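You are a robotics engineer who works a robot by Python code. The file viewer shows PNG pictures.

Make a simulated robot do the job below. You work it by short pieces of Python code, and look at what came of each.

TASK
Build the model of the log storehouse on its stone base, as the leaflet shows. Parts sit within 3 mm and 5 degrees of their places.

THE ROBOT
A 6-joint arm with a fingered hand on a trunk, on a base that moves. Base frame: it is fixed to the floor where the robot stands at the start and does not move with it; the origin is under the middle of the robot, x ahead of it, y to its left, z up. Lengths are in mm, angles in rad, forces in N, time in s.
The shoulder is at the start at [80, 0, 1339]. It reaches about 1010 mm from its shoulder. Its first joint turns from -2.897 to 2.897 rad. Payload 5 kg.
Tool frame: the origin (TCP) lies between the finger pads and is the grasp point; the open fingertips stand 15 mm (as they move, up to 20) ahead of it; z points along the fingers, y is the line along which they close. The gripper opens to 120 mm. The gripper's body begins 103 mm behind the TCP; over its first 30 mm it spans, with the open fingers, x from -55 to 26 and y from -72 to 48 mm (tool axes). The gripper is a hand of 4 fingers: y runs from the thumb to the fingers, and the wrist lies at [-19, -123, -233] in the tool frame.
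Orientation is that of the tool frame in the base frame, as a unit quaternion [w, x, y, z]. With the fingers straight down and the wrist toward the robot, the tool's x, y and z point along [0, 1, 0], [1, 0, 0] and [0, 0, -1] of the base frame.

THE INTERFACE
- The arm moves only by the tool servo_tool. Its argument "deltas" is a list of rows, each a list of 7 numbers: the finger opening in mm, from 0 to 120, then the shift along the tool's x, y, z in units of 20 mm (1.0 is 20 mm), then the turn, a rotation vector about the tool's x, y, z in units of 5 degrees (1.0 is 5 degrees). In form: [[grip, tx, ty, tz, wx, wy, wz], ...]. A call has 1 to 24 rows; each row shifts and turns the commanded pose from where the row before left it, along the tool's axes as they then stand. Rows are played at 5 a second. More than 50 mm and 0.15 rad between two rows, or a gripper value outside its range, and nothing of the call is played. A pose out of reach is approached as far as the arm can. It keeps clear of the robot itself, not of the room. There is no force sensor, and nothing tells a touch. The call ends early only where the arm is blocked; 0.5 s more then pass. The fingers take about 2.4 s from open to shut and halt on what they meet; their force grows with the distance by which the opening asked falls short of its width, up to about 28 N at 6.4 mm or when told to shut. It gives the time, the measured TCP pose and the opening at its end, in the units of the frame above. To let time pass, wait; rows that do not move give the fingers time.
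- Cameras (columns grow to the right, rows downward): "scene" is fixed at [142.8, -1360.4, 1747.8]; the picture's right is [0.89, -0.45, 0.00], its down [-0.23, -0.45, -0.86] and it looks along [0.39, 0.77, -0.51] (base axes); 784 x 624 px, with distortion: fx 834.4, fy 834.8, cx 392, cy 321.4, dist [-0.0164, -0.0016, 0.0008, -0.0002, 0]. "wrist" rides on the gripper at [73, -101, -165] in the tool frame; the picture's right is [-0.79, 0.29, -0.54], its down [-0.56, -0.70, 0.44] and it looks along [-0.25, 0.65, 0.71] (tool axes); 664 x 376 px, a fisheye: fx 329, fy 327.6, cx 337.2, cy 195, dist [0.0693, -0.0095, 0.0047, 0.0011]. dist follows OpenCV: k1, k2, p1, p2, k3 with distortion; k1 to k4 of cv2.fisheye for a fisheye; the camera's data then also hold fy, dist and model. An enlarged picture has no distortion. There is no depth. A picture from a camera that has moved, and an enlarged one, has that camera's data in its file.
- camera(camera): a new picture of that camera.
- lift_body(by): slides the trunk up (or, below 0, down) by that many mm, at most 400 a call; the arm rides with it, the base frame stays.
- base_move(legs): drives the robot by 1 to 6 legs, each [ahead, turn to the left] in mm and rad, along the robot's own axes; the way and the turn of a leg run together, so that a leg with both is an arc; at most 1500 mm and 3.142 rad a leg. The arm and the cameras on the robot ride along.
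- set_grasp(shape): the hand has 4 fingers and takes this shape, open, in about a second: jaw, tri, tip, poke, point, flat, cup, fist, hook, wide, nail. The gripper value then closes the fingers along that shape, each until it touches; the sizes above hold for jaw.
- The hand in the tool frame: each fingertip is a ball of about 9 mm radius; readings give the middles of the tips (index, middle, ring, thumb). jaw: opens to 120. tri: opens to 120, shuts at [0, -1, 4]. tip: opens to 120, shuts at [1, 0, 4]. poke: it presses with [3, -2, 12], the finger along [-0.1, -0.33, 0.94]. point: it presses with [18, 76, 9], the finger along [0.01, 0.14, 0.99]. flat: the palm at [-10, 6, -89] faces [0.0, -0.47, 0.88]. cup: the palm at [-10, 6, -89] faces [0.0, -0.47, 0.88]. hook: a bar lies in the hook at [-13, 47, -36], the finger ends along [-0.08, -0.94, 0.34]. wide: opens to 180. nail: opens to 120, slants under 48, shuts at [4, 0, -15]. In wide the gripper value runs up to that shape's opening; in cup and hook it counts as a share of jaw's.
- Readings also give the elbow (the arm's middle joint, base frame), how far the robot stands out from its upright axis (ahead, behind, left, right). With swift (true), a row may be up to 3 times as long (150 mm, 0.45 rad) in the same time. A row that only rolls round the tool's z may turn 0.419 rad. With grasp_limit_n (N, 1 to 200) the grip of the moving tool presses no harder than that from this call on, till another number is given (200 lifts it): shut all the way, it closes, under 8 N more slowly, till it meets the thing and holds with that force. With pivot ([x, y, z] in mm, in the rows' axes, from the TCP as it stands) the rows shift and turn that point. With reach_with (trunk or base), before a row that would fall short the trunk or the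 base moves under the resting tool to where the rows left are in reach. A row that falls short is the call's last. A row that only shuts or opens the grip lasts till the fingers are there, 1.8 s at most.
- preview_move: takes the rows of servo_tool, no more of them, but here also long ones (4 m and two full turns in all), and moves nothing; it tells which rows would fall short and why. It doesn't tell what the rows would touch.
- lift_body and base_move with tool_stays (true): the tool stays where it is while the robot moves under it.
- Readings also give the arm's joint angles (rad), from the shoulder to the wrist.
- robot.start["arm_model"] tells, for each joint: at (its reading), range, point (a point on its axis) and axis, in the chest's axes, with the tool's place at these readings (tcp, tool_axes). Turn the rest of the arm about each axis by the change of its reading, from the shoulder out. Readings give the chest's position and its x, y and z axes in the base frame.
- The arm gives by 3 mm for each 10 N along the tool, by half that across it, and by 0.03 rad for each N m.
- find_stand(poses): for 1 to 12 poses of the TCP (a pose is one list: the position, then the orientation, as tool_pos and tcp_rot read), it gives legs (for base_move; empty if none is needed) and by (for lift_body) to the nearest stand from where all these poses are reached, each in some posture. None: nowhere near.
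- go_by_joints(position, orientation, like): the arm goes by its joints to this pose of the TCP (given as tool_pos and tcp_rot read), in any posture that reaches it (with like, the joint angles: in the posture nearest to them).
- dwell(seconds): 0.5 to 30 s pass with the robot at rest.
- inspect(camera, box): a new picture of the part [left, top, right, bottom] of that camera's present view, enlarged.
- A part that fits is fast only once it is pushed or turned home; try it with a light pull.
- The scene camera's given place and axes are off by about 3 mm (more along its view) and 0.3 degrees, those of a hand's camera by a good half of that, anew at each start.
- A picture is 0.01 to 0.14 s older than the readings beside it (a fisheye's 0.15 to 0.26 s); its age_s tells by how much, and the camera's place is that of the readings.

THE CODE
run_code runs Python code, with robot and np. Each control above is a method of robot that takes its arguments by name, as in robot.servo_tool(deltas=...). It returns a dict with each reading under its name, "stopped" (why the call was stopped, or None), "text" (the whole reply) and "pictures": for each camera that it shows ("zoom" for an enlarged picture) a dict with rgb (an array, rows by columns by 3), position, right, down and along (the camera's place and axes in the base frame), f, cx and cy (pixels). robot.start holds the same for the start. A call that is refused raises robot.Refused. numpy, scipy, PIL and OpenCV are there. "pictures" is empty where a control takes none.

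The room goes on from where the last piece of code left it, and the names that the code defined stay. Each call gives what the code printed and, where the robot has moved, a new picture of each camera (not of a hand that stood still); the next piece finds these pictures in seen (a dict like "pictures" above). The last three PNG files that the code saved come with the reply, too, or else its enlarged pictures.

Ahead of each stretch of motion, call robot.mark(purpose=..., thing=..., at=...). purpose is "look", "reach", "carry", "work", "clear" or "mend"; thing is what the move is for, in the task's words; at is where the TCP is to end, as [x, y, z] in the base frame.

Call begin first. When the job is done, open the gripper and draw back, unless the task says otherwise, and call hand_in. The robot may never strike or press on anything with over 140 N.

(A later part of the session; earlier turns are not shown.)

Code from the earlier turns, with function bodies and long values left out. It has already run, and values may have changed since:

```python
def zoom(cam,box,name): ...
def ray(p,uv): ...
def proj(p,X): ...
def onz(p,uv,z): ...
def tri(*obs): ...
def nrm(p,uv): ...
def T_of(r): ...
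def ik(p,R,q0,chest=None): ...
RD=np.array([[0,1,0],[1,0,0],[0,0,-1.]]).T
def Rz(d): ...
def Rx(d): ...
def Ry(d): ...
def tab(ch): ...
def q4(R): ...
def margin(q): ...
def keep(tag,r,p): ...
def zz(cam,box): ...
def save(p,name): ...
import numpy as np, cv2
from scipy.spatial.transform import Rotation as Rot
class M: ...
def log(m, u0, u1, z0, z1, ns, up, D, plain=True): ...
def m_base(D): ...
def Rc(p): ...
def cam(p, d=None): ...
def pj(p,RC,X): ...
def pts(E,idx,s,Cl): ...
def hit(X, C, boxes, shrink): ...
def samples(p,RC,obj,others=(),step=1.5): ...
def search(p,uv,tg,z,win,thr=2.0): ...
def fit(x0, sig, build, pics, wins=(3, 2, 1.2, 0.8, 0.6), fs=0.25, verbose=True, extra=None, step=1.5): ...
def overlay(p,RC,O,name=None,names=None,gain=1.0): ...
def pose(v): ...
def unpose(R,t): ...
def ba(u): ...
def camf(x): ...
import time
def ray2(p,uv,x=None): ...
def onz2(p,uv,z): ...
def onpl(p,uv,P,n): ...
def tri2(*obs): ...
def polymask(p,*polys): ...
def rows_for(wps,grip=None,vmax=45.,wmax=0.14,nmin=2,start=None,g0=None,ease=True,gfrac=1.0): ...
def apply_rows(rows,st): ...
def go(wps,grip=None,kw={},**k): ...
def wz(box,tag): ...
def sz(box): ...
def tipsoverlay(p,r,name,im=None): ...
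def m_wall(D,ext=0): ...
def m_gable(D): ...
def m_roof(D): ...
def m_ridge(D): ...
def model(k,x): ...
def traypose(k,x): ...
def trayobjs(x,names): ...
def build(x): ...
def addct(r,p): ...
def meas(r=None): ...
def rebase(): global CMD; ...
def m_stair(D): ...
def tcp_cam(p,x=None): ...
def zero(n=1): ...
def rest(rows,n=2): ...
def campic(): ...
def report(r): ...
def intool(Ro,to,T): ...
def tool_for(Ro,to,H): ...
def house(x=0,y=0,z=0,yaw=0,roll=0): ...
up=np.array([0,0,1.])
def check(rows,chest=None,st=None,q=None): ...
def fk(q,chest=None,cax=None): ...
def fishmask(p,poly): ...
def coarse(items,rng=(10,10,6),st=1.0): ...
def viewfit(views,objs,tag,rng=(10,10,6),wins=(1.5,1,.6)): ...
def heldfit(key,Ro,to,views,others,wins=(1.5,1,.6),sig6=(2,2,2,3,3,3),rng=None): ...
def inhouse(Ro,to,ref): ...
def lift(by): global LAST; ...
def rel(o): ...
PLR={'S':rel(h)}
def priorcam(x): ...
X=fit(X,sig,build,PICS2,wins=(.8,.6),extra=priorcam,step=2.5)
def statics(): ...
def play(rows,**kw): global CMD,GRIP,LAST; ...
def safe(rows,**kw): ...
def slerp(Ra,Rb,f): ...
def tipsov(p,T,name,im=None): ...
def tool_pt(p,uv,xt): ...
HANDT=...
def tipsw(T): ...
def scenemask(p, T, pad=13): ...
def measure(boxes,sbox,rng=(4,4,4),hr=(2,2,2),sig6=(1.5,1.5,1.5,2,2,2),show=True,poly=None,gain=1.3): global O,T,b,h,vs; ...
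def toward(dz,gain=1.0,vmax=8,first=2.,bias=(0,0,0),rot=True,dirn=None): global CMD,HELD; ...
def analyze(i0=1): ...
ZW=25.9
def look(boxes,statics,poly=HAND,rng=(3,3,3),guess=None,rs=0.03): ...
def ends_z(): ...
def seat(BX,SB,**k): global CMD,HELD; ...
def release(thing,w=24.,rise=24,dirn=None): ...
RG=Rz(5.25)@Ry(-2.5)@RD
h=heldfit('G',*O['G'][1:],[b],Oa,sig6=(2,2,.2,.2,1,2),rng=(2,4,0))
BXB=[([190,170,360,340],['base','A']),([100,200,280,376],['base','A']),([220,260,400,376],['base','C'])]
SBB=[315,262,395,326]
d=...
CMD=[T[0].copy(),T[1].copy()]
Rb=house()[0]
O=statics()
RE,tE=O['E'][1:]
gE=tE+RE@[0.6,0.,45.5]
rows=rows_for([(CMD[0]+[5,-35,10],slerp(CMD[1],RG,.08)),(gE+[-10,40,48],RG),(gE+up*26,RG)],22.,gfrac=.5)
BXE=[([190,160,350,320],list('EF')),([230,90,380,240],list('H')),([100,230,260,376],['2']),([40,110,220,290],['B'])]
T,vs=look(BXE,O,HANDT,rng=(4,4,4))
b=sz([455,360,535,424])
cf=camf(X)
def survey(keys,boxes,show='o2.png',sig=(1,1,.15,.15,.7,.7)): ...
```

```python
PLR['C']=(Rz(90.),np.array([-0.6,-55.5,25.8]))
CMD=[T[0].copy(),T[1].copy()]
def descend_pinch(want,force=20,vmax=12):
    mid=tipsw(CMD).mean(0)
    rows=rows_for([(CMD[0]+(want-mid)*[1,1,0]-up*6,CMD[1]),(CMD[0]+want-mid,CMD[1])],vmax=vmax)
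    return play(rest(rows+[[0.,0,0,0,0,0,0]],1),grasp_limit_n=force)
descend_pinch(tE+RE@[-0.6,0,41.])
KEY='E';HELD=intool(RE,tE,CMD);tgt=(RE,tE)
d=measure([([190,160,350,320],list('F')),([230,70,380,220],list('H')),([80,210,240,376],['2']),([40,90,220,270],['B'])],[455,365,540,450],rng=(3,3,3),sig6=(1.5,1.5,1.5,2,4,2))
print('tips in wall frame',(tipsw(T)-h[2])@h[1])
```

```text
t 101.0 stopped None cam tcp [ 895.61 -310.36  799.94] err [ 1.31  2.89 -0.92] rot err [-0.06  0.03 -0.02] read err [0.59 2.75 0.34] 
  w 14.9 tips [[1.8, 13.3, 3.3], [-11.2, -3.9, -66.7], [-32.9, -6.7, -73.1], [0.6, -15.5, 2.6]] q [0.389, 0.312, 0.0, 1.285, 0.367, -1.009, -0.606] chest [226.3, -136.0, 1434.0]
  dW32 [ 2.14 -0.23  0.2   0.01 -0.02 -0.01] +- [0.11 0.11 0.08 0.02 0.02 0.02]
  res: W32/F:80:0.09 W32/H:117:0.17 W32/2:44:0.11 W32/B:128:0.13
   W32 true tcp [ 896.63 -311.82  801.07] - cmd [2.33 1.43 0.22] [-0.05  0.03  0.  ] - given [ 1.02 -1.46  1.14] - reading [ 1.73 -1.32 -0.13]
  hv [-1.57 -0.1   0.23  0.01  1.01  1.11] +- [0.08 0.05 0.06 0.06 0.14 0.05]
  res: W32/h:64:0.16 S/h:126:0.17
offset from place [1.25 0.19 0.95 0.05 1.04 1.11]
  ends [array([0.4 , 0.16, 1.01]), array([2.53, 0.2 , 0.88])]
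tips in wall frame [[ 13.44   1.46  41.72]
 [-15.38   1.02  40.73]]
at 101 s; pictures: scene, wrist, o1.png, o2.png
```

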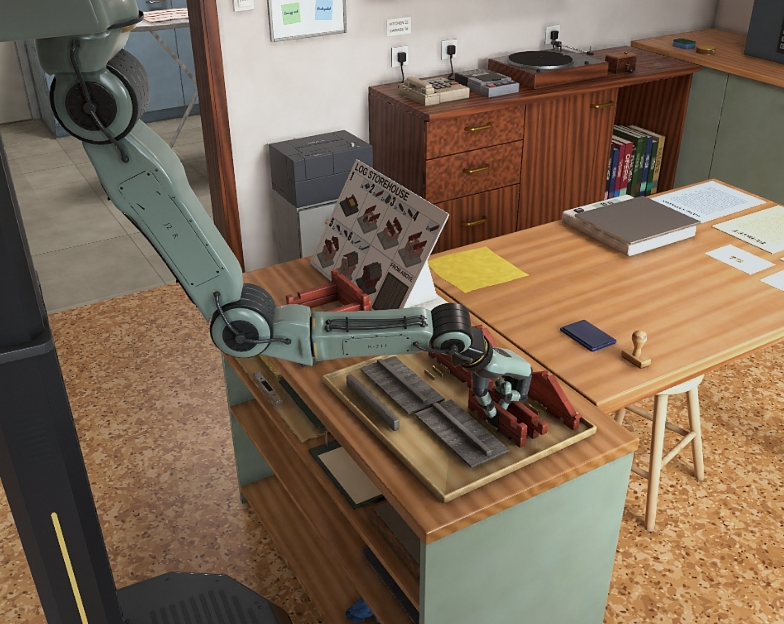

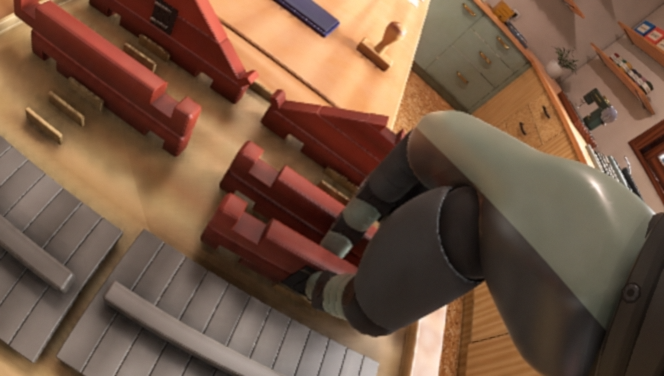

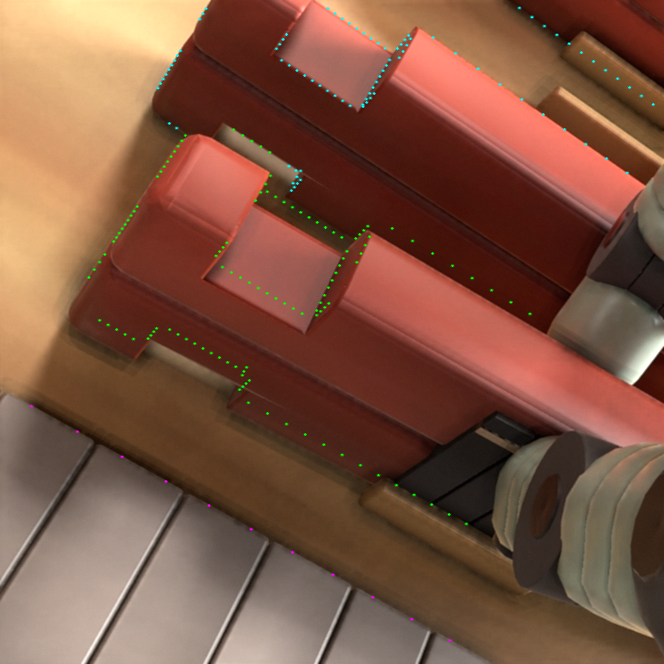

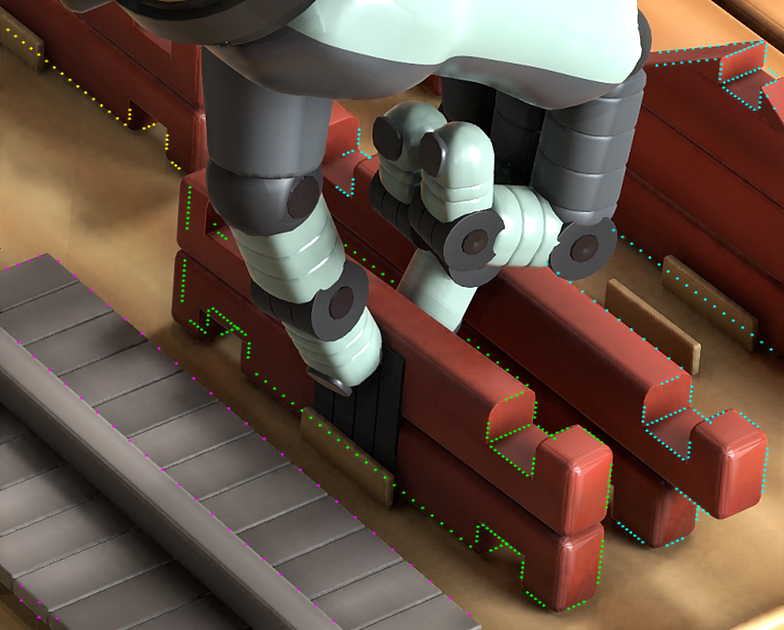

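```python
def edge_score(p,RC,obj,oth,G,st):
    idx,s,uv,tg,z=samples(p,RC,obj,oth,3.)
    if len(idx)<5: return np.zeros(len(G))
    Y,_,_=pts(obj[0].arr(),idx,s,obj[1].T@(RC[1]-obj[2]));Y=Y@obj[1].T+obj[2];n=np.c_[-tg[:,1],tg[:,0]]
    if '_g' not in p:
        sg=max(1.,.4*p['f']/np.median(z));im=cv2.GaussianBlur(np.sqrt(p['rgb'].astype(np.float32))*16,(0,0),sg)
        gx=cv2.Sobel(im,cv2.CV_32F,1,0)*sg/8;gy=cv2.Sobel(im,cv2.CV_32F,0,1)*sg/8
        if 'mask' in p: gx[p['mask']]=0;gy[p['mask']]=0
        p['_g']=(gx,gy)
    gx,gy=p['_g']
    u,_=pj(p,RC,(Y[None]+G[:,None]).reshape(-1,3));u=u.round().astype(int).reshape(-1,len(Y),2)
    ii=np.clip(u[...,1],0,gx.shape[0]-1);jj=np.clip(u[...,0],0,gx.shape[1]-1)
    return np.sqrt(np.minimum(np.linalg.norm(gx[ii,jj]*n[None,:,0,None]+gy[ii,jj]*n[None,:,1,None],axis=2),8)).mean(1)
def heldfit(key,Ro,to,views,others,wins=(1.5,1,.6),sig6=(2,2,2,3,3,3),rng=None):
    m=model(key,X);cf=camf(X);oth=list(others.values())
    if rng:
        G=np.stack(np.meshgrid(*[np.arange(-r,r+.01,.75) if r else [0.] for r in rng],indexing='ij'),-1).reshape(-1,3);best=(-1,)
        piv=to+Ro@[0,0,35 if key in 'ABCEFGDH' else 10]
        for yaw in (-3,-1.5,0,1.5,3):
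          for roll in (-3,0,3):
            for pit in (-1.5,0,1.5):
              R2=Ro@Rz(yaw)@Ry(roll)@Rx(pit);t2=piv+R2@Ro.T@(to-piv)
              sc=sum(edge_score(p,cf(p),(m,R2,t2),oth,G,.75) for p in views)
              if sc.max()>best[0]: best=(sc.max(),R2,t2+G[sc.argmax()])
        Ro,to=best[1:]
    def bd(x): return dict(others,h=(m,Rot.from_rotvec(np.radians(x['hv'][3:])).as_matrix()@Ro,to+x['hv'][:3])),cf
    y=fit(dict(hv=np.zeros(6)),dict(hv=sig6),bd,[(p,['h']) for p in views],wins=wins)
    return bd(y)[0]['h']
t_=time.time()
h=heldfit('E',RE,tE,[vs[0],b],{k:v for k,v in O.items() if k!='E'},rng=(3,3,1.5));O['E']=h;print(time.time()-t_,inhouse(h[1],h[2],tgt))
cf=camf(X);overlay(vs[0],cf(vs[0]),O,'o1.png',gain=1.3);overlay(b,cf(b),O,'o2.png',gain=1.3);print('tips in wall frame',(tipsw(T)-h[2])@h[1])
```

```text
hv [ 0.7   0.48  0.07  0.33 -1.62 -0.44] +- [0.06 0.04 0.05 0.04 0.1  0.03]
  res: W32/h:122:0.11 S/h:182:0.07
3.0888755321502686 [-0.34  0.24  0.87  0.05  1.35  2.56]
tips in wall frame [[ 14.83   0.98  41.9 ]
 [-13.98   1.28  40.76]]
at 101 s; pictures: o1.png, o2.png
```

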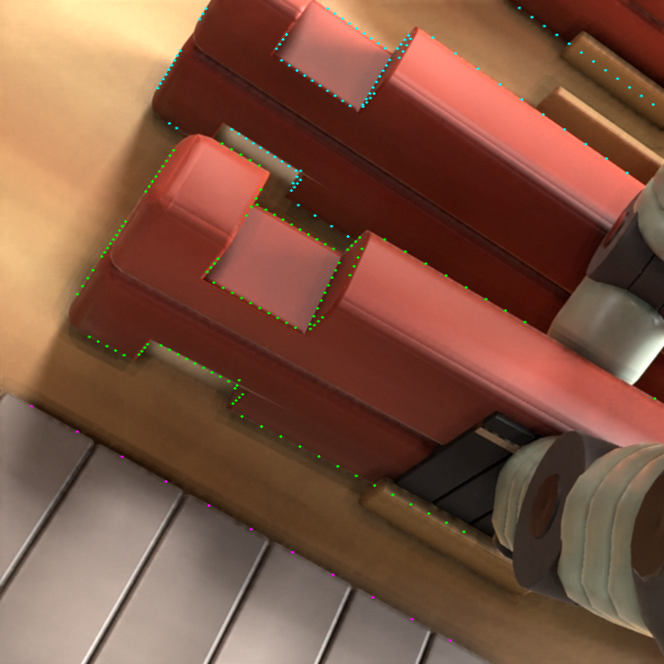

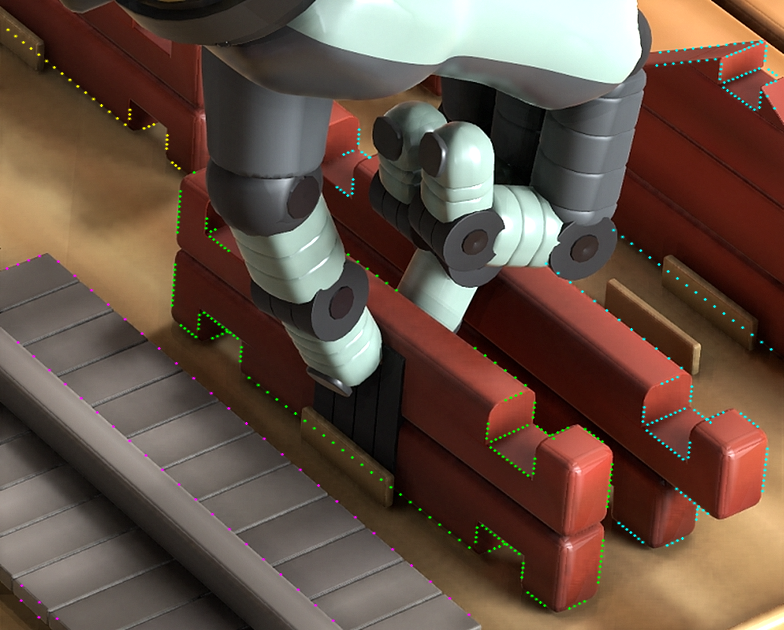

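```python
CMD=[T[0].copy(),T[1].copy()];HELD=intool(h[1],h[2],T)
tgt=house(-55.5,0.15,ZW+24,0);Tp=tool_for(*tgt,HELD);print(Tp[0])
rows=rows_for([(CMD[0]+up*22,CMD[1])],vmax=11,ease=False)
rows+=rows_for([(CMD[0]+[-6,4,48],CMD[1]),(CMD[0]+[-50,70,88],slerp(CMD[1],Tp[1],.2)),(Tp[0]+[28,-125,43],slerp(CMD[1],Tp[1],.8)),(Tp[0]+up*40,Tp[1]),(Tp[0]+up*30,Tp[1])],start=apply_rows(rows,CMD),vmax=42,wmax=.125)
robot.mark(purpose='carry',thing='door wall',at=Tp[0].tolist())
r=safe(rest(rows))
BXF=[([180,170,350,340],['base','A']),([190,60,370,240],['G','A','base']),([90,200,280,376],['base','S'])];SBF=[272,275,357,343]
d=measure(BXF,SBF,hr=(2.25,2.25,2.25),sig6=(2,2,2,3,3,3))
```

```text
[700.55 161.8  862.04]
19 rows, margins [0.94, 0.95, 0.88, 0.81, 0.75, 0.73, 0.68, 0.62, 0.57, 0.53, 0.5, 0.49, 0.5, 0.54, 0.58, 0.56, 0.59, 0.59, 0.59]
t 104.9 stopped None cam tcp [696.33 163.35 894.32] err [-4.22  1.55  2.27] rot err [ 0.05 -0.11  0.42] read err [-2.55  1.4   2.26] 
  w 14.8 tips [[1.8, 13.3, 3.3], [-10.9, -2.2, -69.4], [-32.9, -5.0, -76.9], [0.6, -15.5, 2.6]] q [-0.853, 0.016, 0.0, 1.937, -0.487, -1.428, 0.73] chest [226.2, -136.0, 1434.0]
  dW33 [ 1.36 -0.6   2.18 -0.01 -0.03 -0.03] +- [0.13 0.13 0.08 0.02 0.02 0.02]
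  res: W33/base:87:0.11 W33/A:80:0.28 W33/G:116:0.08 W33/A:33:0.41 W33/base:32:0.04 W33/base:124:0.12 W33/S:73:0.22
   W33 true tcp [698.6  162.2  893.86] - cmd [-1.95  0.4   1.81] [ 0.05 -0.08  0.45] - given [ 2.27 -1.16 -0.46] - reading [ 0.6  -1.   -0.44]
  hv [-0.32 -0.09  0.42  0.46 -0.24 -0.03] +- [0.04 0.04 0.05 0.04 0.08 0.03]
  res: W33/h:121:0.09 S/h:143:0.09
offset from place [-1.37  1.2  31.48  0.48 -0.36  0.42]
  ends [array([-1.85,  1.09, 31.94]), array([-1.04,  1.1 , 31.02])]
at 105 s; pictures: scene, wrist, o1.png, o2.png
```

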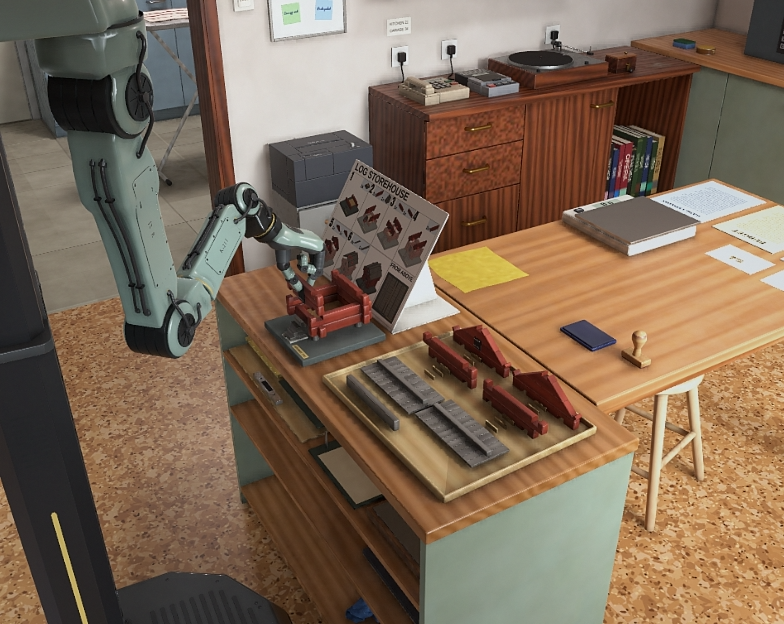

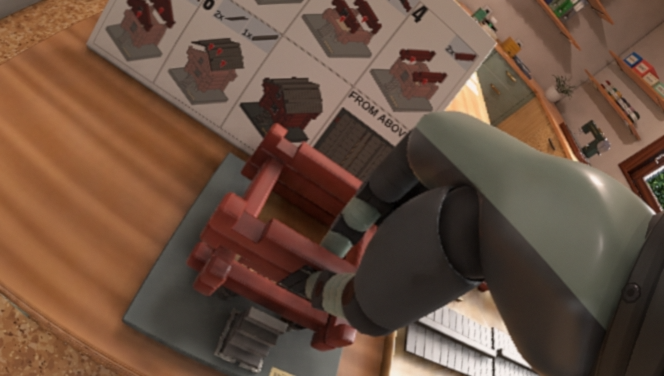

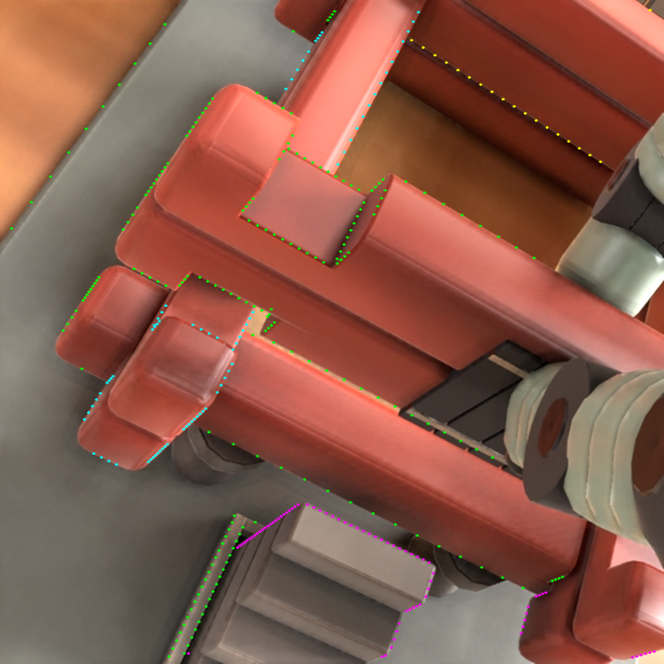

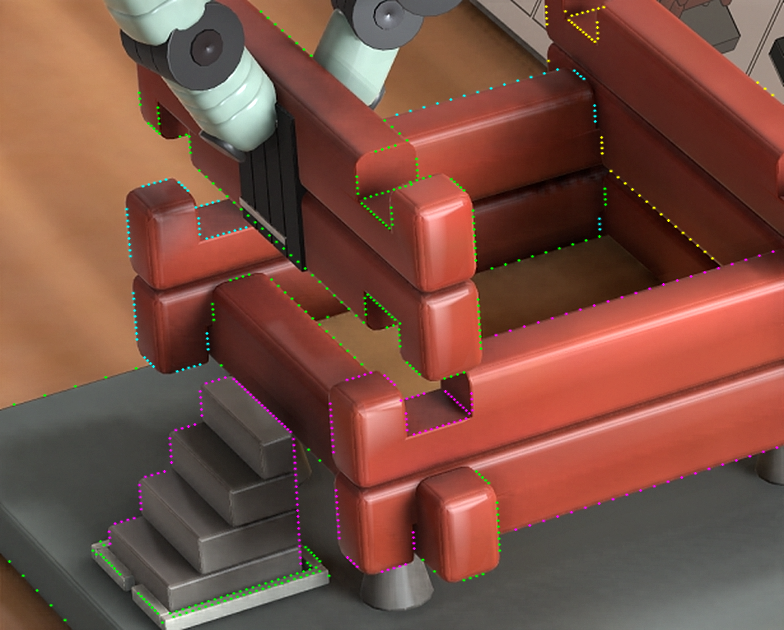

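```python
def survey2(keys,ps,sig=(.7,.7,.15,.1,.5,.4)):
    global O
    cf=camf(X);O0=dict(O)
    def bd(x):
        Q=dict(O0)
        for k in keys:
            v=x['v'+k];Q[k]=(O0[k][0],O0[k][1]@Rot.from_rotvec(np.radians(v[3:])).as_matrix(),O0[k][2]+O0[k][1]@v[:3])
        return Q,cf
    y=fit({'v'+k:np.zeros(6) for k in keys},{'v'+k:sig for k in keys},bd,[(p,list(keys)) for p in ps],wins=(1.2,.8,.6),verbose=False)
    O=bd(y)[0]
    for k in keys:
        PLR[k]=rel(O[k]);print(' ',k,'at',PLR[k][1],'angles',Rot.from_matrix(PLR[k][0]).as_euler('ZYX',degrees=True))
def notch(k,u,z=36): return PLR[k][1]+PLR[k][0]@[0,u,z]
b2=sz([300,270,385,338]);scenemask(b2,T)
survey2('ACG',vs+[b,b2])
nl,nr=notch('A',55),notch('C',55);print(nl,nr)
def between(a,b_,z,yaw0=0):
    c=(a+b_)/2;v=a-b_;return house(c[0],c[1],z,np.degrees(np.arctan2(-v[0],v[1])))
tgt=between(nl,nr,ZW+24)
toward(15.5,vmax=6)
d=measure(BXF,SBF,rng=(3,3,3),hr=None,sig6=(1,1,1,1,1,1))
```

```text
A at [-0.64 55.38 25.98] angles [89.69 -0.55 -0.09]
  C at [ -0.77 -55.42  25.78] angles [89.99 -0.14 -0.02]
  G at [53.87 -0.75 49.93] angles [-0.24  0.54 -0.  ]
[-55.7   55.33  61.89] [-55.79 -55.5   61.76]
t 106.2 stopped None cam tcp [699.3  161.02 877.31] err [-0.78 -0.23 -0.57] rot err [ 0.04 -0.02 -0.09] read err [-0.58  0.55 -2.18] 
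  w 14.2 tips [[1.8, 13.3, 3.3], [-10.9, -2.2, -69.4], [-32.9, -5.0, -76.9], [1.4, -15.1, 2.7]] q [-0.85, 0.014, 0.0, 1.89, -0.494, -1.395, 0.75] chest [226.2, -135.9, 1434.0]
  dW34 [ 0.35  0.49  2.14  0.08 -0.06 -0.07] +- [0.12 0.13 0.08 0.02 0.03 0.02]
  res: W34/base:71:0.15 W34/A:67:0.09 W34/G:114:0.11 W34/A:39:0.12 W34/base:32:0.18 W34/base:122:0.16 W34/S:61:0.18
   W34 true tcp [700.76 160.23 875.85] - cmd [ 0.68 -1.02 -2.03] [ 0.05 -0.03  0.03] - given [ 1.46 -0.8  -1.46] - reading [ 1.26 -1.57  0.15]
  hv [-0.25  0.15  0.61  0.05  0.17 -1.04] +- [0.05 0.04 0.05 0.05 0.09 0.03]
  res: W34/h:122:0.14 S/h:135:0.10
offset from place [ 0.38 -0.86 14.08  0.11  0.13 -1.01]
  ends [array([ 1.38, -0.89, 14.19]), array([-0.56, -0.88, 13.97])]
at 106 s; pictures: scene, wrist, o1.png, o2.png
```

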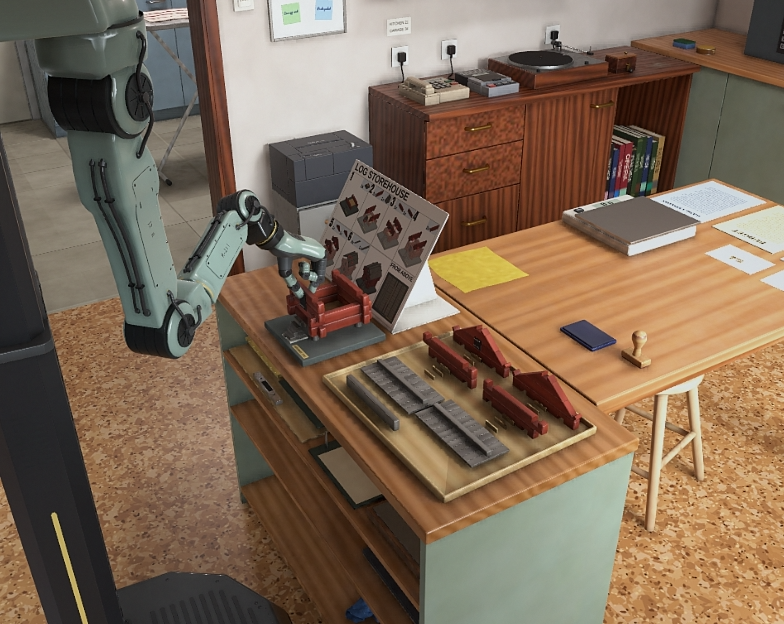

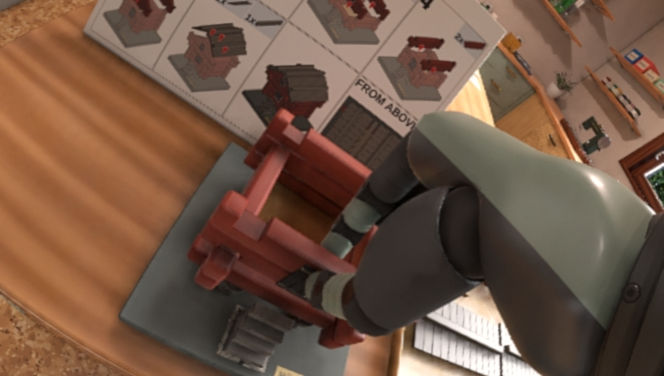

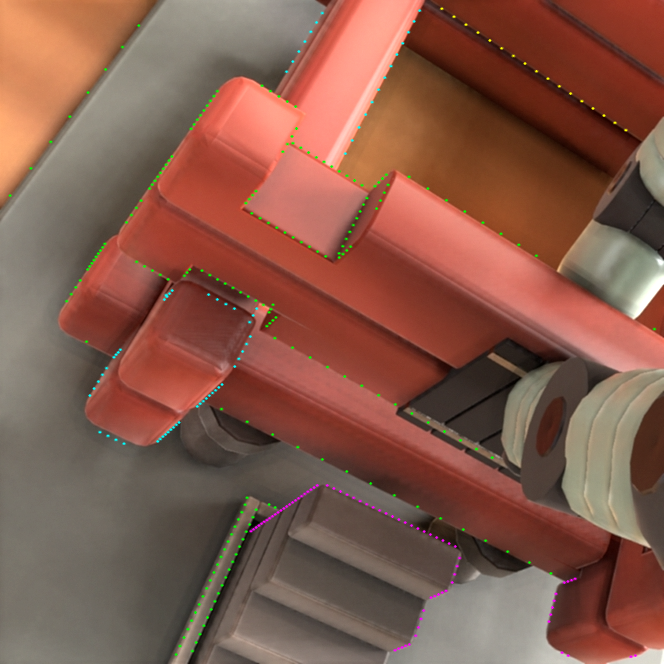

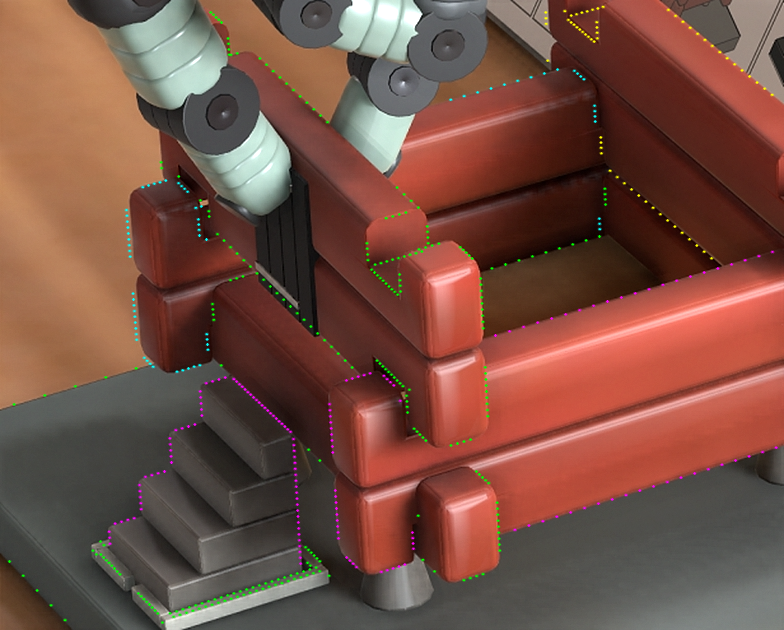

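```python
b2=sz([300,270,385,338]);scenemask(b2,T)
survey2('ACG',vs+[b,b2])
nl,nr=notch('A',55),notch('C',55);print(nl,nr)
tgt=between(nl,nr,ZW+24);print(inhouse(h[1],h[2],tgt))
toward(13.,first=1.2)
d=measure(BXF,SBF,rng=(3,3,3),hr=None,sig6=(1,1,1,1,1,1))
if np.abs(d[:2]).max()<.8 and abs(d[5])<.6: d=seat(BXF,SBF)
```

```text
A at [ 0.27 55.19 25.97] angles [89.62 -0.21 -0.1 ]
  C at [ -0.8  -55.47  25.82] angles [89.92 -0.11 -0.09]
  G at [54.2  -0.85 49.79] angles [-0.62  0.61 -0.09]
[-54.79  55.42  61.88] [-55.85 -55.46  61.73]
[-0.04 -0.92 14.08  0.11  0.13 -0.51]
t 106.9 stopped None cam tcp [698.81 161.18 876.48] err [-1.81 -0.06  1.71] rot err [ 0.05  0.09 -0.59] read err [-3.02  1.06  2.03] 
  w 14.2 tips [[1.8, 13.3, 3.3], [-10.9, -2.2, -69.4], [-32.9, -5.0, -76.9], [1.4, -15.1, 2.7]] q [-0.853, 0.012, 0.0, 1.89, -0.496, -1.395, 0.754] chest [226.3, -135.8, 1434.0]
  dW35 [ 0.47 -0.42  1.12  0.05 -0.03 -0.02] +- [0.12 0.12 0.08 0.02 0.02 0.02]
  res: W35/base:73:0.16 W35/A:67:0.07 W35/G:114:0.05 W35/A:39:0.11 W35/base:33:0.22 W35/base:120:0.21 W35/S:57:0.16
   W35 true tcp [700.12 160.97 876.2 ] - cmd [-0.5  -0.27  1.43] [ 0.07  0.07 -0.53] - given [ 1.3  -0.22 -0.28] - reading [ 2.52 -1.33 -0.6 ]
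  hv [-0.1  -0.09 -0.54 -0.07 -0.03 -0.63] +- [0.05 0.04 0.06 0.05 0.09 0.03]
  res: W35/h:118:0.11 S/h:130:0.13
offset from place [-0.67 -0.24 13.89  0.01  0.04 -1.17]
  ends [array([ 0.45, -0.27, 13.89]), array([-1.78, -0.22, 13.88])]
at 107 s; pictures: scene, wrist, o1.png, o2.png
```

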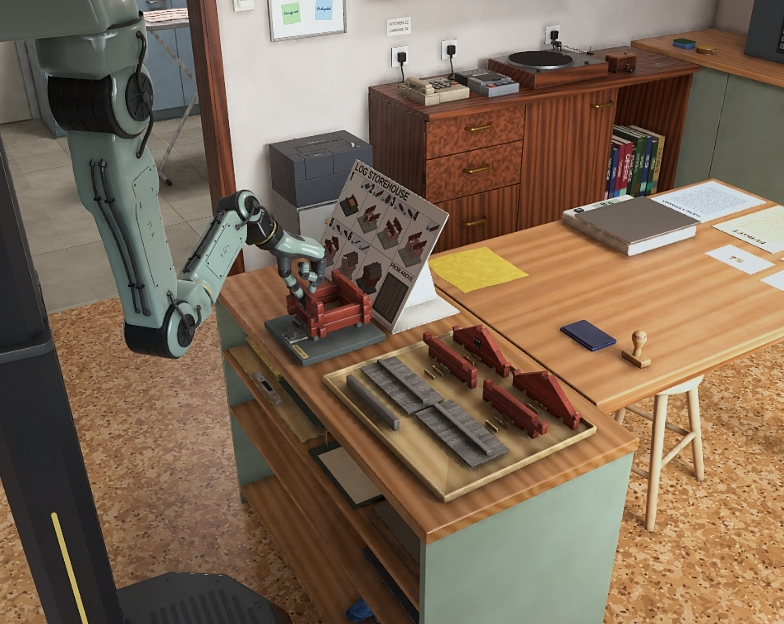

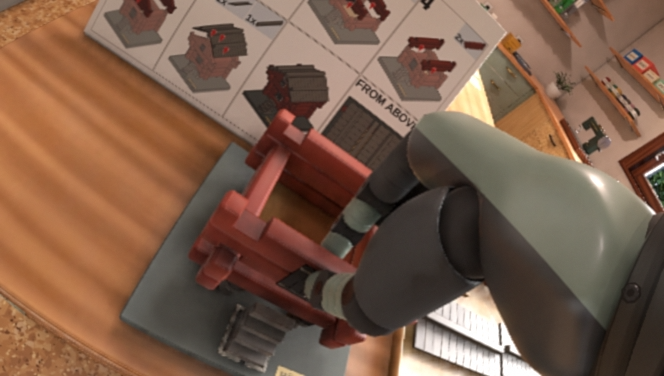

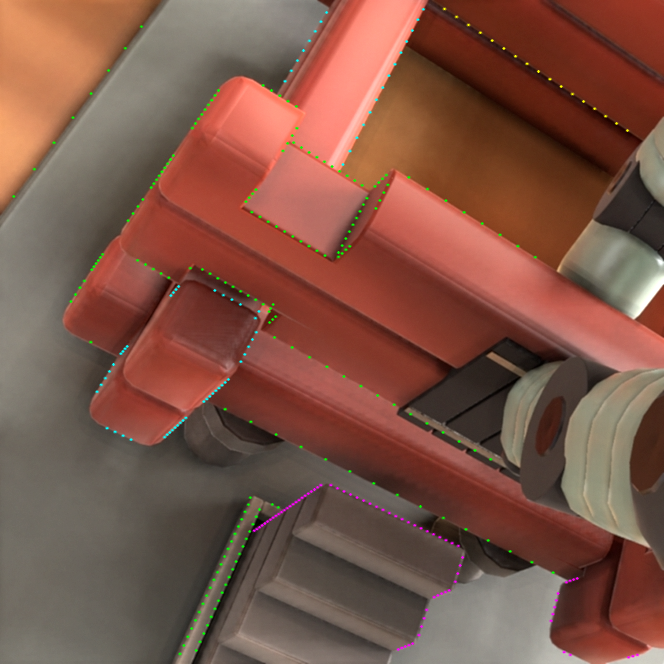

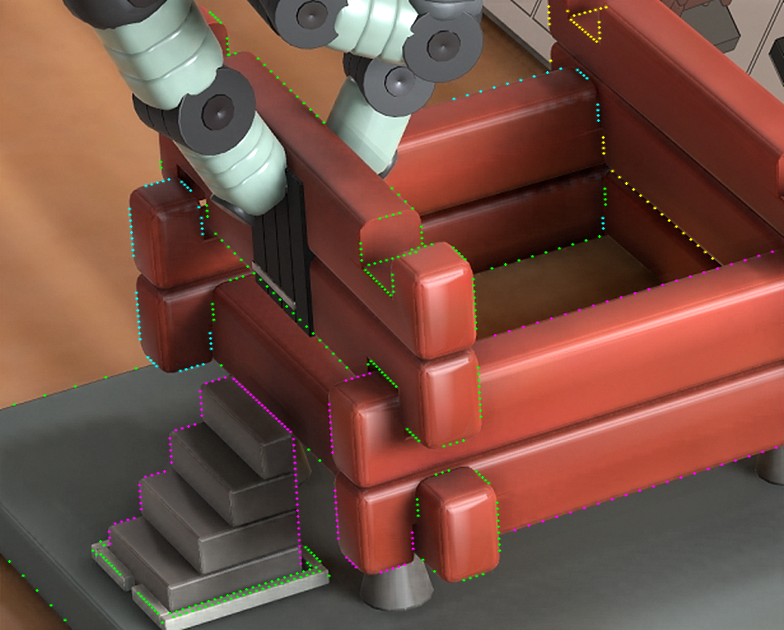

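```python
toward(13.4,first=.5)
d=measure(BXF,SBF,rng=(3,3,3),hr=(.75,.75,.75),sig6=(1,1,1,1,1,1))
b2=sz([300,270,385,338]);scenemask(b2,T)
survey2('ACG',vs+[b,b2])
nl,nr=notch('A',55),notch('C',55);print(nl,nr)
tgt=between(nl,nr,ZW+24);print(inhouse(h[1],h[2],tgt))
```

```text
t 107.6 stopped None cam tcp [699.58 162.47 876.64] err [-1.16  1.17  0.92] rot err [ 0.07  0.03 -0.05] read err [-1.94 -0.49 -0.11] 
  w 14.2 tips [[1.8, 13.3, 3.3], [-10.9, -2.2, -69.4], [-32.9, -5.0, -76.9], [1.4, -15.1, 2.7]] q [-0.845, 0.01, 0.0, 1.892, -0.48, -1.381, 0.73] chest [226.3, -135.8, 1434.0]
  dW36 [ 1.18  0.99  2.    0.03 -0.04 -0.08] +- [0.12 0.12 0.08 0.02 0.02 0.02]
  res: W36/base:73:0.13 W36/A:68:0.09 W36/G:114:0.05 W36/A:39:0.15 W36/base:34:0.13 W36/base:122:0.14 W36/S:62:0.17
   W36 true tcp [700.76 160.64 875.47] - cmd [ 0.02 -0.65 -0.24] [0.05 0.05 0.04] - given [ 1.18 -1.83 -1.16] - reading [ 1.96 -0.16 -0.13]
  hv [-0.22  1.14  0.35  1.62  0.    0.8 ] +- [0.05 0.04 0.06 0.05 0.09 0.03]
  res: W36/h:120:0.12 S/h:134:0.11
offset from place [-0.23 -0.37 13.52  0.17 -0.04 -0.66]
  ends [array([ 0.4 , -0.42, 13.68]), array([-0.87, -0.4 , 13.35])]
  A at [ 0.32 55.16 26.02] angles [89.6  -0.26 -0.11]
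  C at [ -0.88 -55.56  25.9 ] angles [89.88 -0.12 -0.13]
  G at [54.24 -0.85 49.86] angles [-0.64  0.54 -0.05]
[-54.74  55.38  61.92] [-55.96 -55.52  61.78]
[-0.2  -0.32 13.52  0.17 -0.04 -0.58]
at 108 s; pictures: scene, wrist, o1.png, o2.png
```

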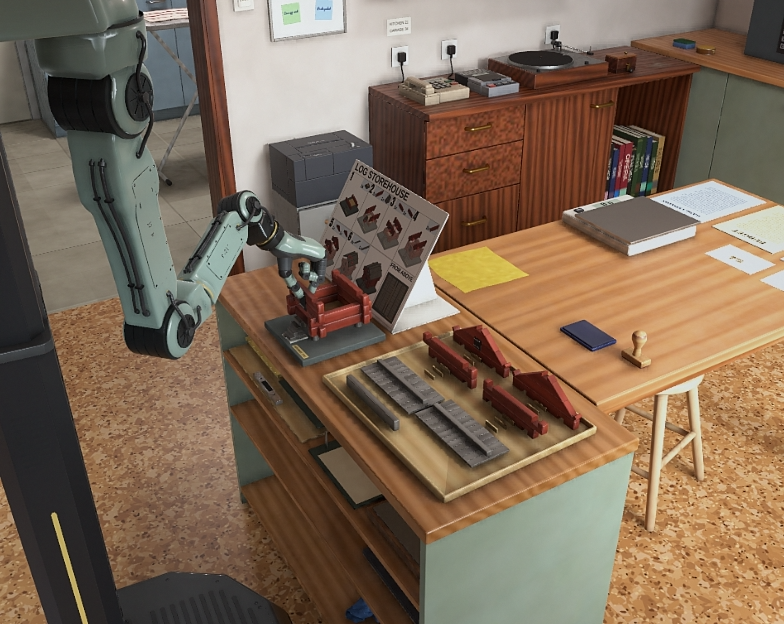

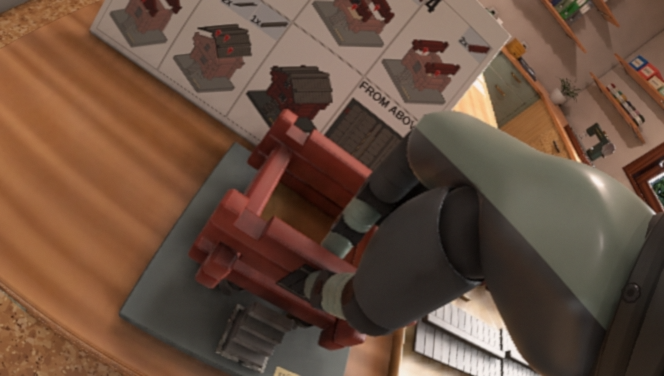

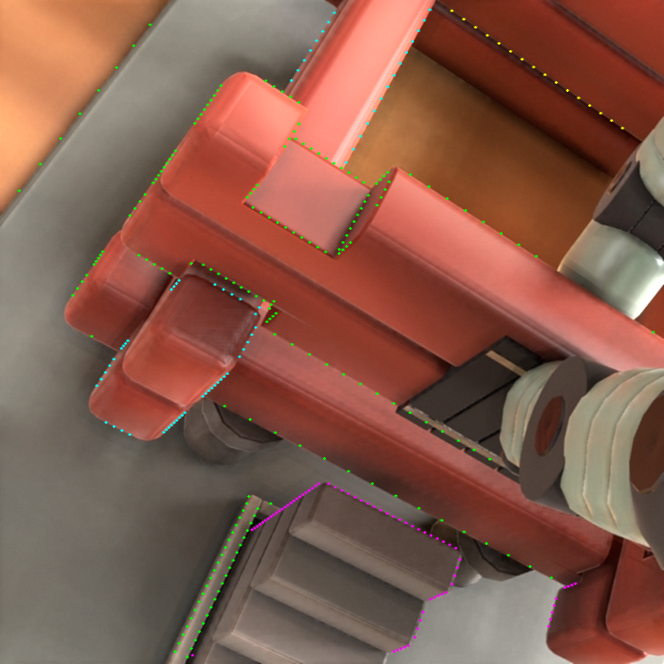

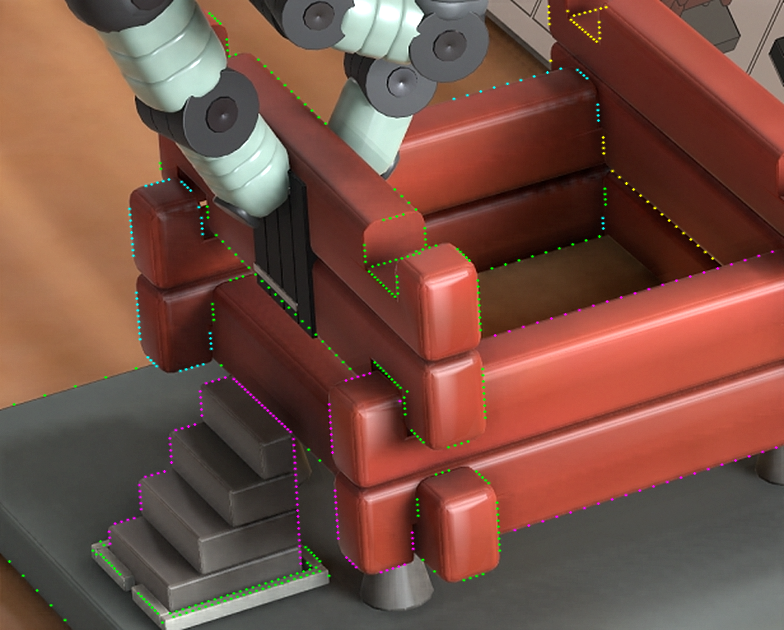

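```python
def seat(BX,SB,rot=False,nudge=(0,0),**k):
    global CMD,HELD
    toward(8.8,vmax=2.8,first=1.2,rot=rot,**k)
    d=measure(BX,SB,rng=(2,2,3),hr=None,sig6=(1,1,1.5,1,2,1))
    if max(ends_z())<10.5:
        CMD=[T[0].copy(),T[1].copy()];HELD=intool(h[1],h[2],T)
        lat=np.clip(np.array(nudge)-d[:2],-.8,.8)
        play(rest(rows_for([(CMD[0]-up*(d[2]+.9)+house()[0]@np.r_[lat,0],CMD[1])],vmax=3.4,ease=False)))
        d=measure(BX,SB,rng=(2,2,3),hr=None,sig6=(1,1,1.5,1,2,1))
    return d
d=seat(BXF,SBF,rot=True,nudge=(.35,0))
```

```text
t 108.7 stopped None cam tcp [699.5  163.64 872.03] err [-1.46  2.51  1.28] rot err [-0.19  0.13  0.18] read err [-1.66  2.17  1.35] 
  w 14.2 tips [[1.8, 13.3, 3.3], [-10.9, -2.2, -69.4], [-32.9, -5.0, -76.9], [1.4, -15.1, 2.7]] q [-0.846, 0.009, 0.0, 1.88, -0.478, -1.37, 0.719] chest [226.4, -135.8, 1434.0]
  dW37 [ 1.07  1.26  1.58  0.03 -0.02 -0.07] +- [0.12 0.11 0.08 0.02 0.02 0.02]
  res: W37/base:72:0.13 W37/A:62:0.07 W37/G:110:0.04 W37/A:41:0.10 W37/base:37:0.14 W37/base:118:0.14 W37/S:58:0.24
   W37 true tcp [700.22 161.81 871.  ] - cmd [-0.74  0.68  0.25] [-0.21  0.13  0.26] - given [ 0.72 -1.83 -1.03] - reading [ 0.92 -1.49 -1.1 ]
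  hv [ 0.22 -0.58 -0.27 -0.99  0.12 -0.95] +- [0.06 0.05 0.06 0.06 0.1  0.04]
  res: W37/h:107:0.09 S/h:109:0.09
offset from place [-0.63 -0.02  8.78 -1.18  0.35 -0.7 ]
  ends [array([0.11, 0.21, 7.64]), array([-1.22,  0.25,  9.91])]
t 109.8 stopped None cam tcp [699.89 163.69 861.59] err [-1.13  1.8   0.27] rot err [ 0.   -0.07 -0.08] read err [-1.62  1.01 -0.12] 
  w 14.2 tips [[1.8, 13.3, 3.3], [-10.9, -2.2, -69.4], [-32.9, -5.0, -76.9], [1.4, -15.1, 2.7]] q [-0.843, 0.007, 0.0, 1.857, -0.478, -1.344, 0.73] chest [226.1, -135.9, 1434.1]
  dW38 [ 2.13 -0.02  0.84  0.02 -0.03 -0.05] +- [0.11 0.11 0.07 0.02 0.02 0.02]
  res: W38/base:67:0.14 W38/A:62:0.06 W38/G:107:0.05 W38/A:45:0.10 W38/base:35:0.15 W38/base:102:0.13 W38/S:49:0.25
   W38 true tcp [701.19 161.98 862.24] - cmd [0.17 0.09 0.92] [-0.01 -0.06 -0.02] - given [ 1.3  -1.71  0.65] - reading [ 1.79 -0.92  1.04]
  hv [-0.04  0.72 -0.03  1.26  0.25  0.82] +- [0.06 0.04 0.06 0.05 0.1  0.04]
  res: W38/h:106:0.09 S/h:105:0.10
offset from place [ 0.42  0.79 -0.01  0.08  0.43  0.11]
  ends [array([0.4 , 0.77, 0.07]), array([ 0.62,  0.77, -0.08])]
at 110 s; pictures: scene, wrist, o1.png, o2.png
```

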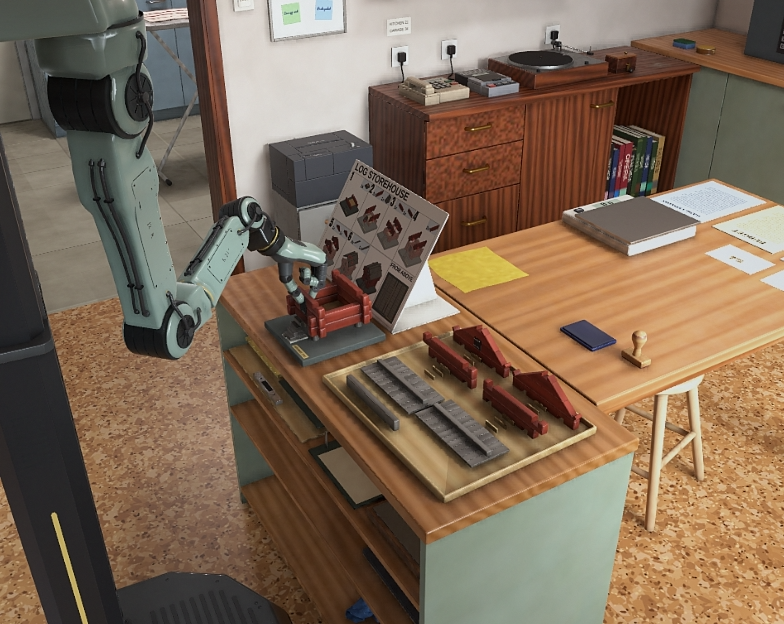

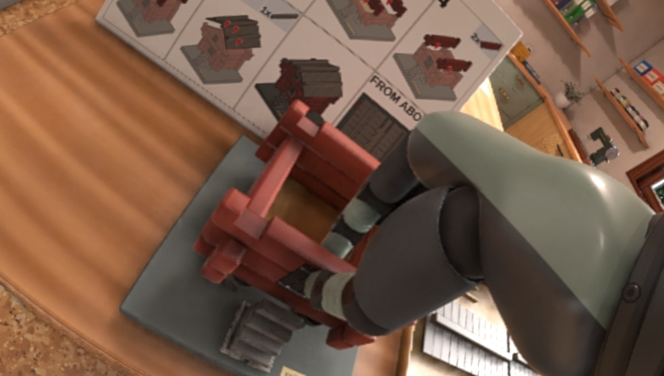

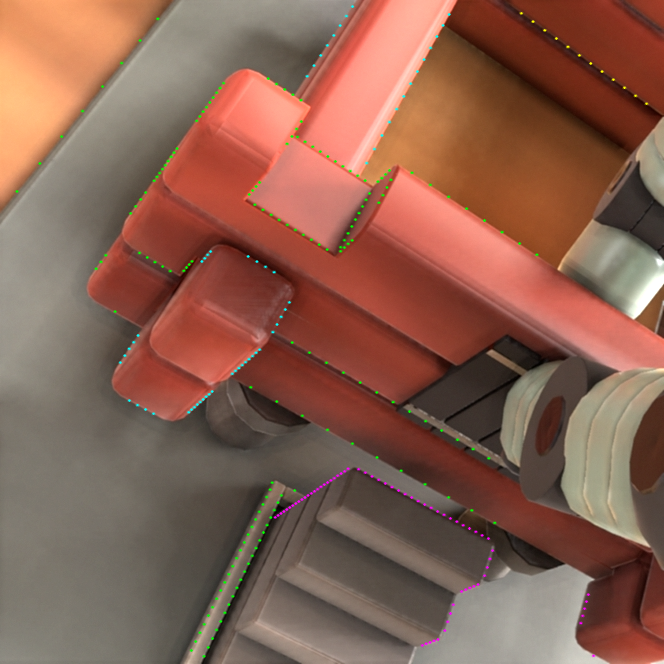

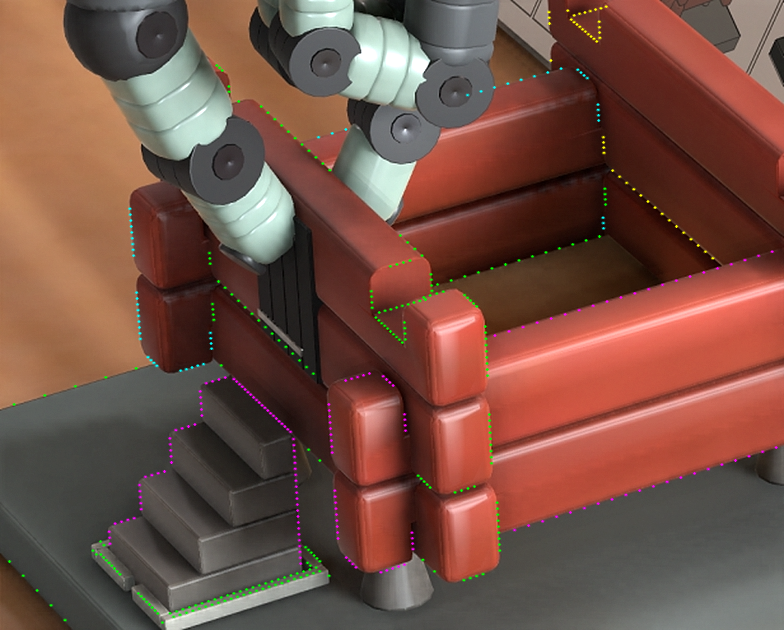

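```python
CMD=[T[0].copy(),T[1].copy()];PLR['E']=rel(h)
play(release('door wall'))
O=statics();RB,tB=O['B'][1:]
RG=Rz(5.25-1.5)@Ry(-2.)@RD
gB=tB+RB@[0.6,4.,44.]
robot.mark(purpose='reach',thing='overhanging wall',at=gB.tolist())
rows=rows_for([(CMD[0]+[12,-35,12],slerp(CMD[1],RG,.15)),(CMD[0]+[80,-130,8],slerp(CMD[1],RG,.6)),(gB+[-10,14,46],RG),(gB+up*27,RG)],27.,gfrac=.5)
r=safe(rest(rows))
BXW=[([170,140,350,320],list('B')),([230,80,390,240],list('D')),([60,230,240,376],['1']),([0,100,110,260],['base'])]
T,vs=look(BXW,O,HANDT,rng=(4,4,4))
cf=camf(X);tipsov(vs[0],T,'o3.png',overlay(vs[0],cf(vs[0]),O))
print('tips in wall frame',(tipsw(T)-tB)@RB)
RF,tF=O['F'][1:]
for ch in (1434,1470,1500,1530):
  for pit in (0,10,20,30):
    Rg=Rz(5)@Rx(pit)@Ry(-2)@RD;pk=tF+up*44
    Hh=intool(RF,tF,[pk,Rg]);Tq=tool_for(*house(0,-55,ZW+48,90),Hh);c=[226,-136,ch];q0=[0,.5,0,1.3,0,-1.4,0]
    out=[ik(pk,Rg,q0,c),ik(*Tq,q0,c),ik(Tq[0]+up*45,Tq[1],q0,c)]
    print(ch,pit,[round(float(margin(q)),2) if e<.1 else -round(e) for q,e in out])
```

```text
t 111.7 stopped None cam tcp [699.95 162.98 885.51] err [-1.24  1.   -0.73] rot err [0.03 0.07 0.02] read err [-2.39  0.62 -0.94] 
  w 26.3 tips [[0.6, 20.3, 5.2], [-11.0, -3.9, -57.1], [-34.2, -7.7, -66.0], [1.0, -22.4, 3.3]] q [-0.845, 0.017, 0.0, 1.913, -0.473, -1.405, 0.7] chest [226.4, -135.8, 1434.0]
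12 rows, margins [0.61, 0.6, 0.61, 0.63, 0.7, 0.79, 0.85, 0.91, 0.96, 0.99, 0.99, 0.99]
t 114.6 stopped None cam tcp [ 914.14 -106.26  824.17] err [-3.14 -0.92 -2.73] rot err [-0.05 -0.13  0.11] read err [-2.69  0.13 -2.1 ] 
  w 26.3 tips [[1.2, 21.7, 5.1], [-11.7, -4.0, -55.0], [-34.2, -7.7, -66.0], [-0.5, -24.2, 3.8]] q [-0.033, 0.248, 0.0, 1.449, 0.049, -1.016, -0.075] chest [226.3, -136.0, 1434.0]
  dW39 [ 2.54 -1.68  0.19  0.06 -0.04 -0.03] +- [0.1  0.11 0.07 0.02 0.02 0.02]
  res: W39/B:132:0.10 W39/D:162:0.15 W39/1:23:0.04 W39/base:14:0.01
   W39 true tcp [ 916.31 -107.01  826.23] - cmd [-0.98 -1.68 -0.67] [-0.03 -0.15  0.19] - given [ 2.16 -0.76  2.06] - reading [ 1.71 -1.81  1.43]
tips in wall frame [[ 21.37   3.11  66.05]
 [-24.58   2.46  65.63]]
1434 0 [0.75, -25, -56]
1434 10 [0.63, -6, -33]
1434 20 [0.44, 0.06, -8]
1434 30 [0.05, 0.15, 0.07]
1470 0 [0.6, 0.0, -31]
1470 10 [0.45, 0.06, -12]
1470 20 [0.17, 0.14, 0.04]
1470 30 [-15, 0.22, 0.13]
1500 0 [0.44, 0.08, -10]
1500 10 [0.24, 0.13, 0.03]
1500 20 [-8, 0.2, 0.1]
1500 30 [-30, 0.28, 0.19]
1530 0 [0.21, 0.17, 0.04]
1530 10 [-5, 0.21, 0.1]
1530 20 [-25, 0.28, 0.17]
1530 30 [-47, 0.35, 0.25]
at 115 s; pictures: scene, wrist, o3.png
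```

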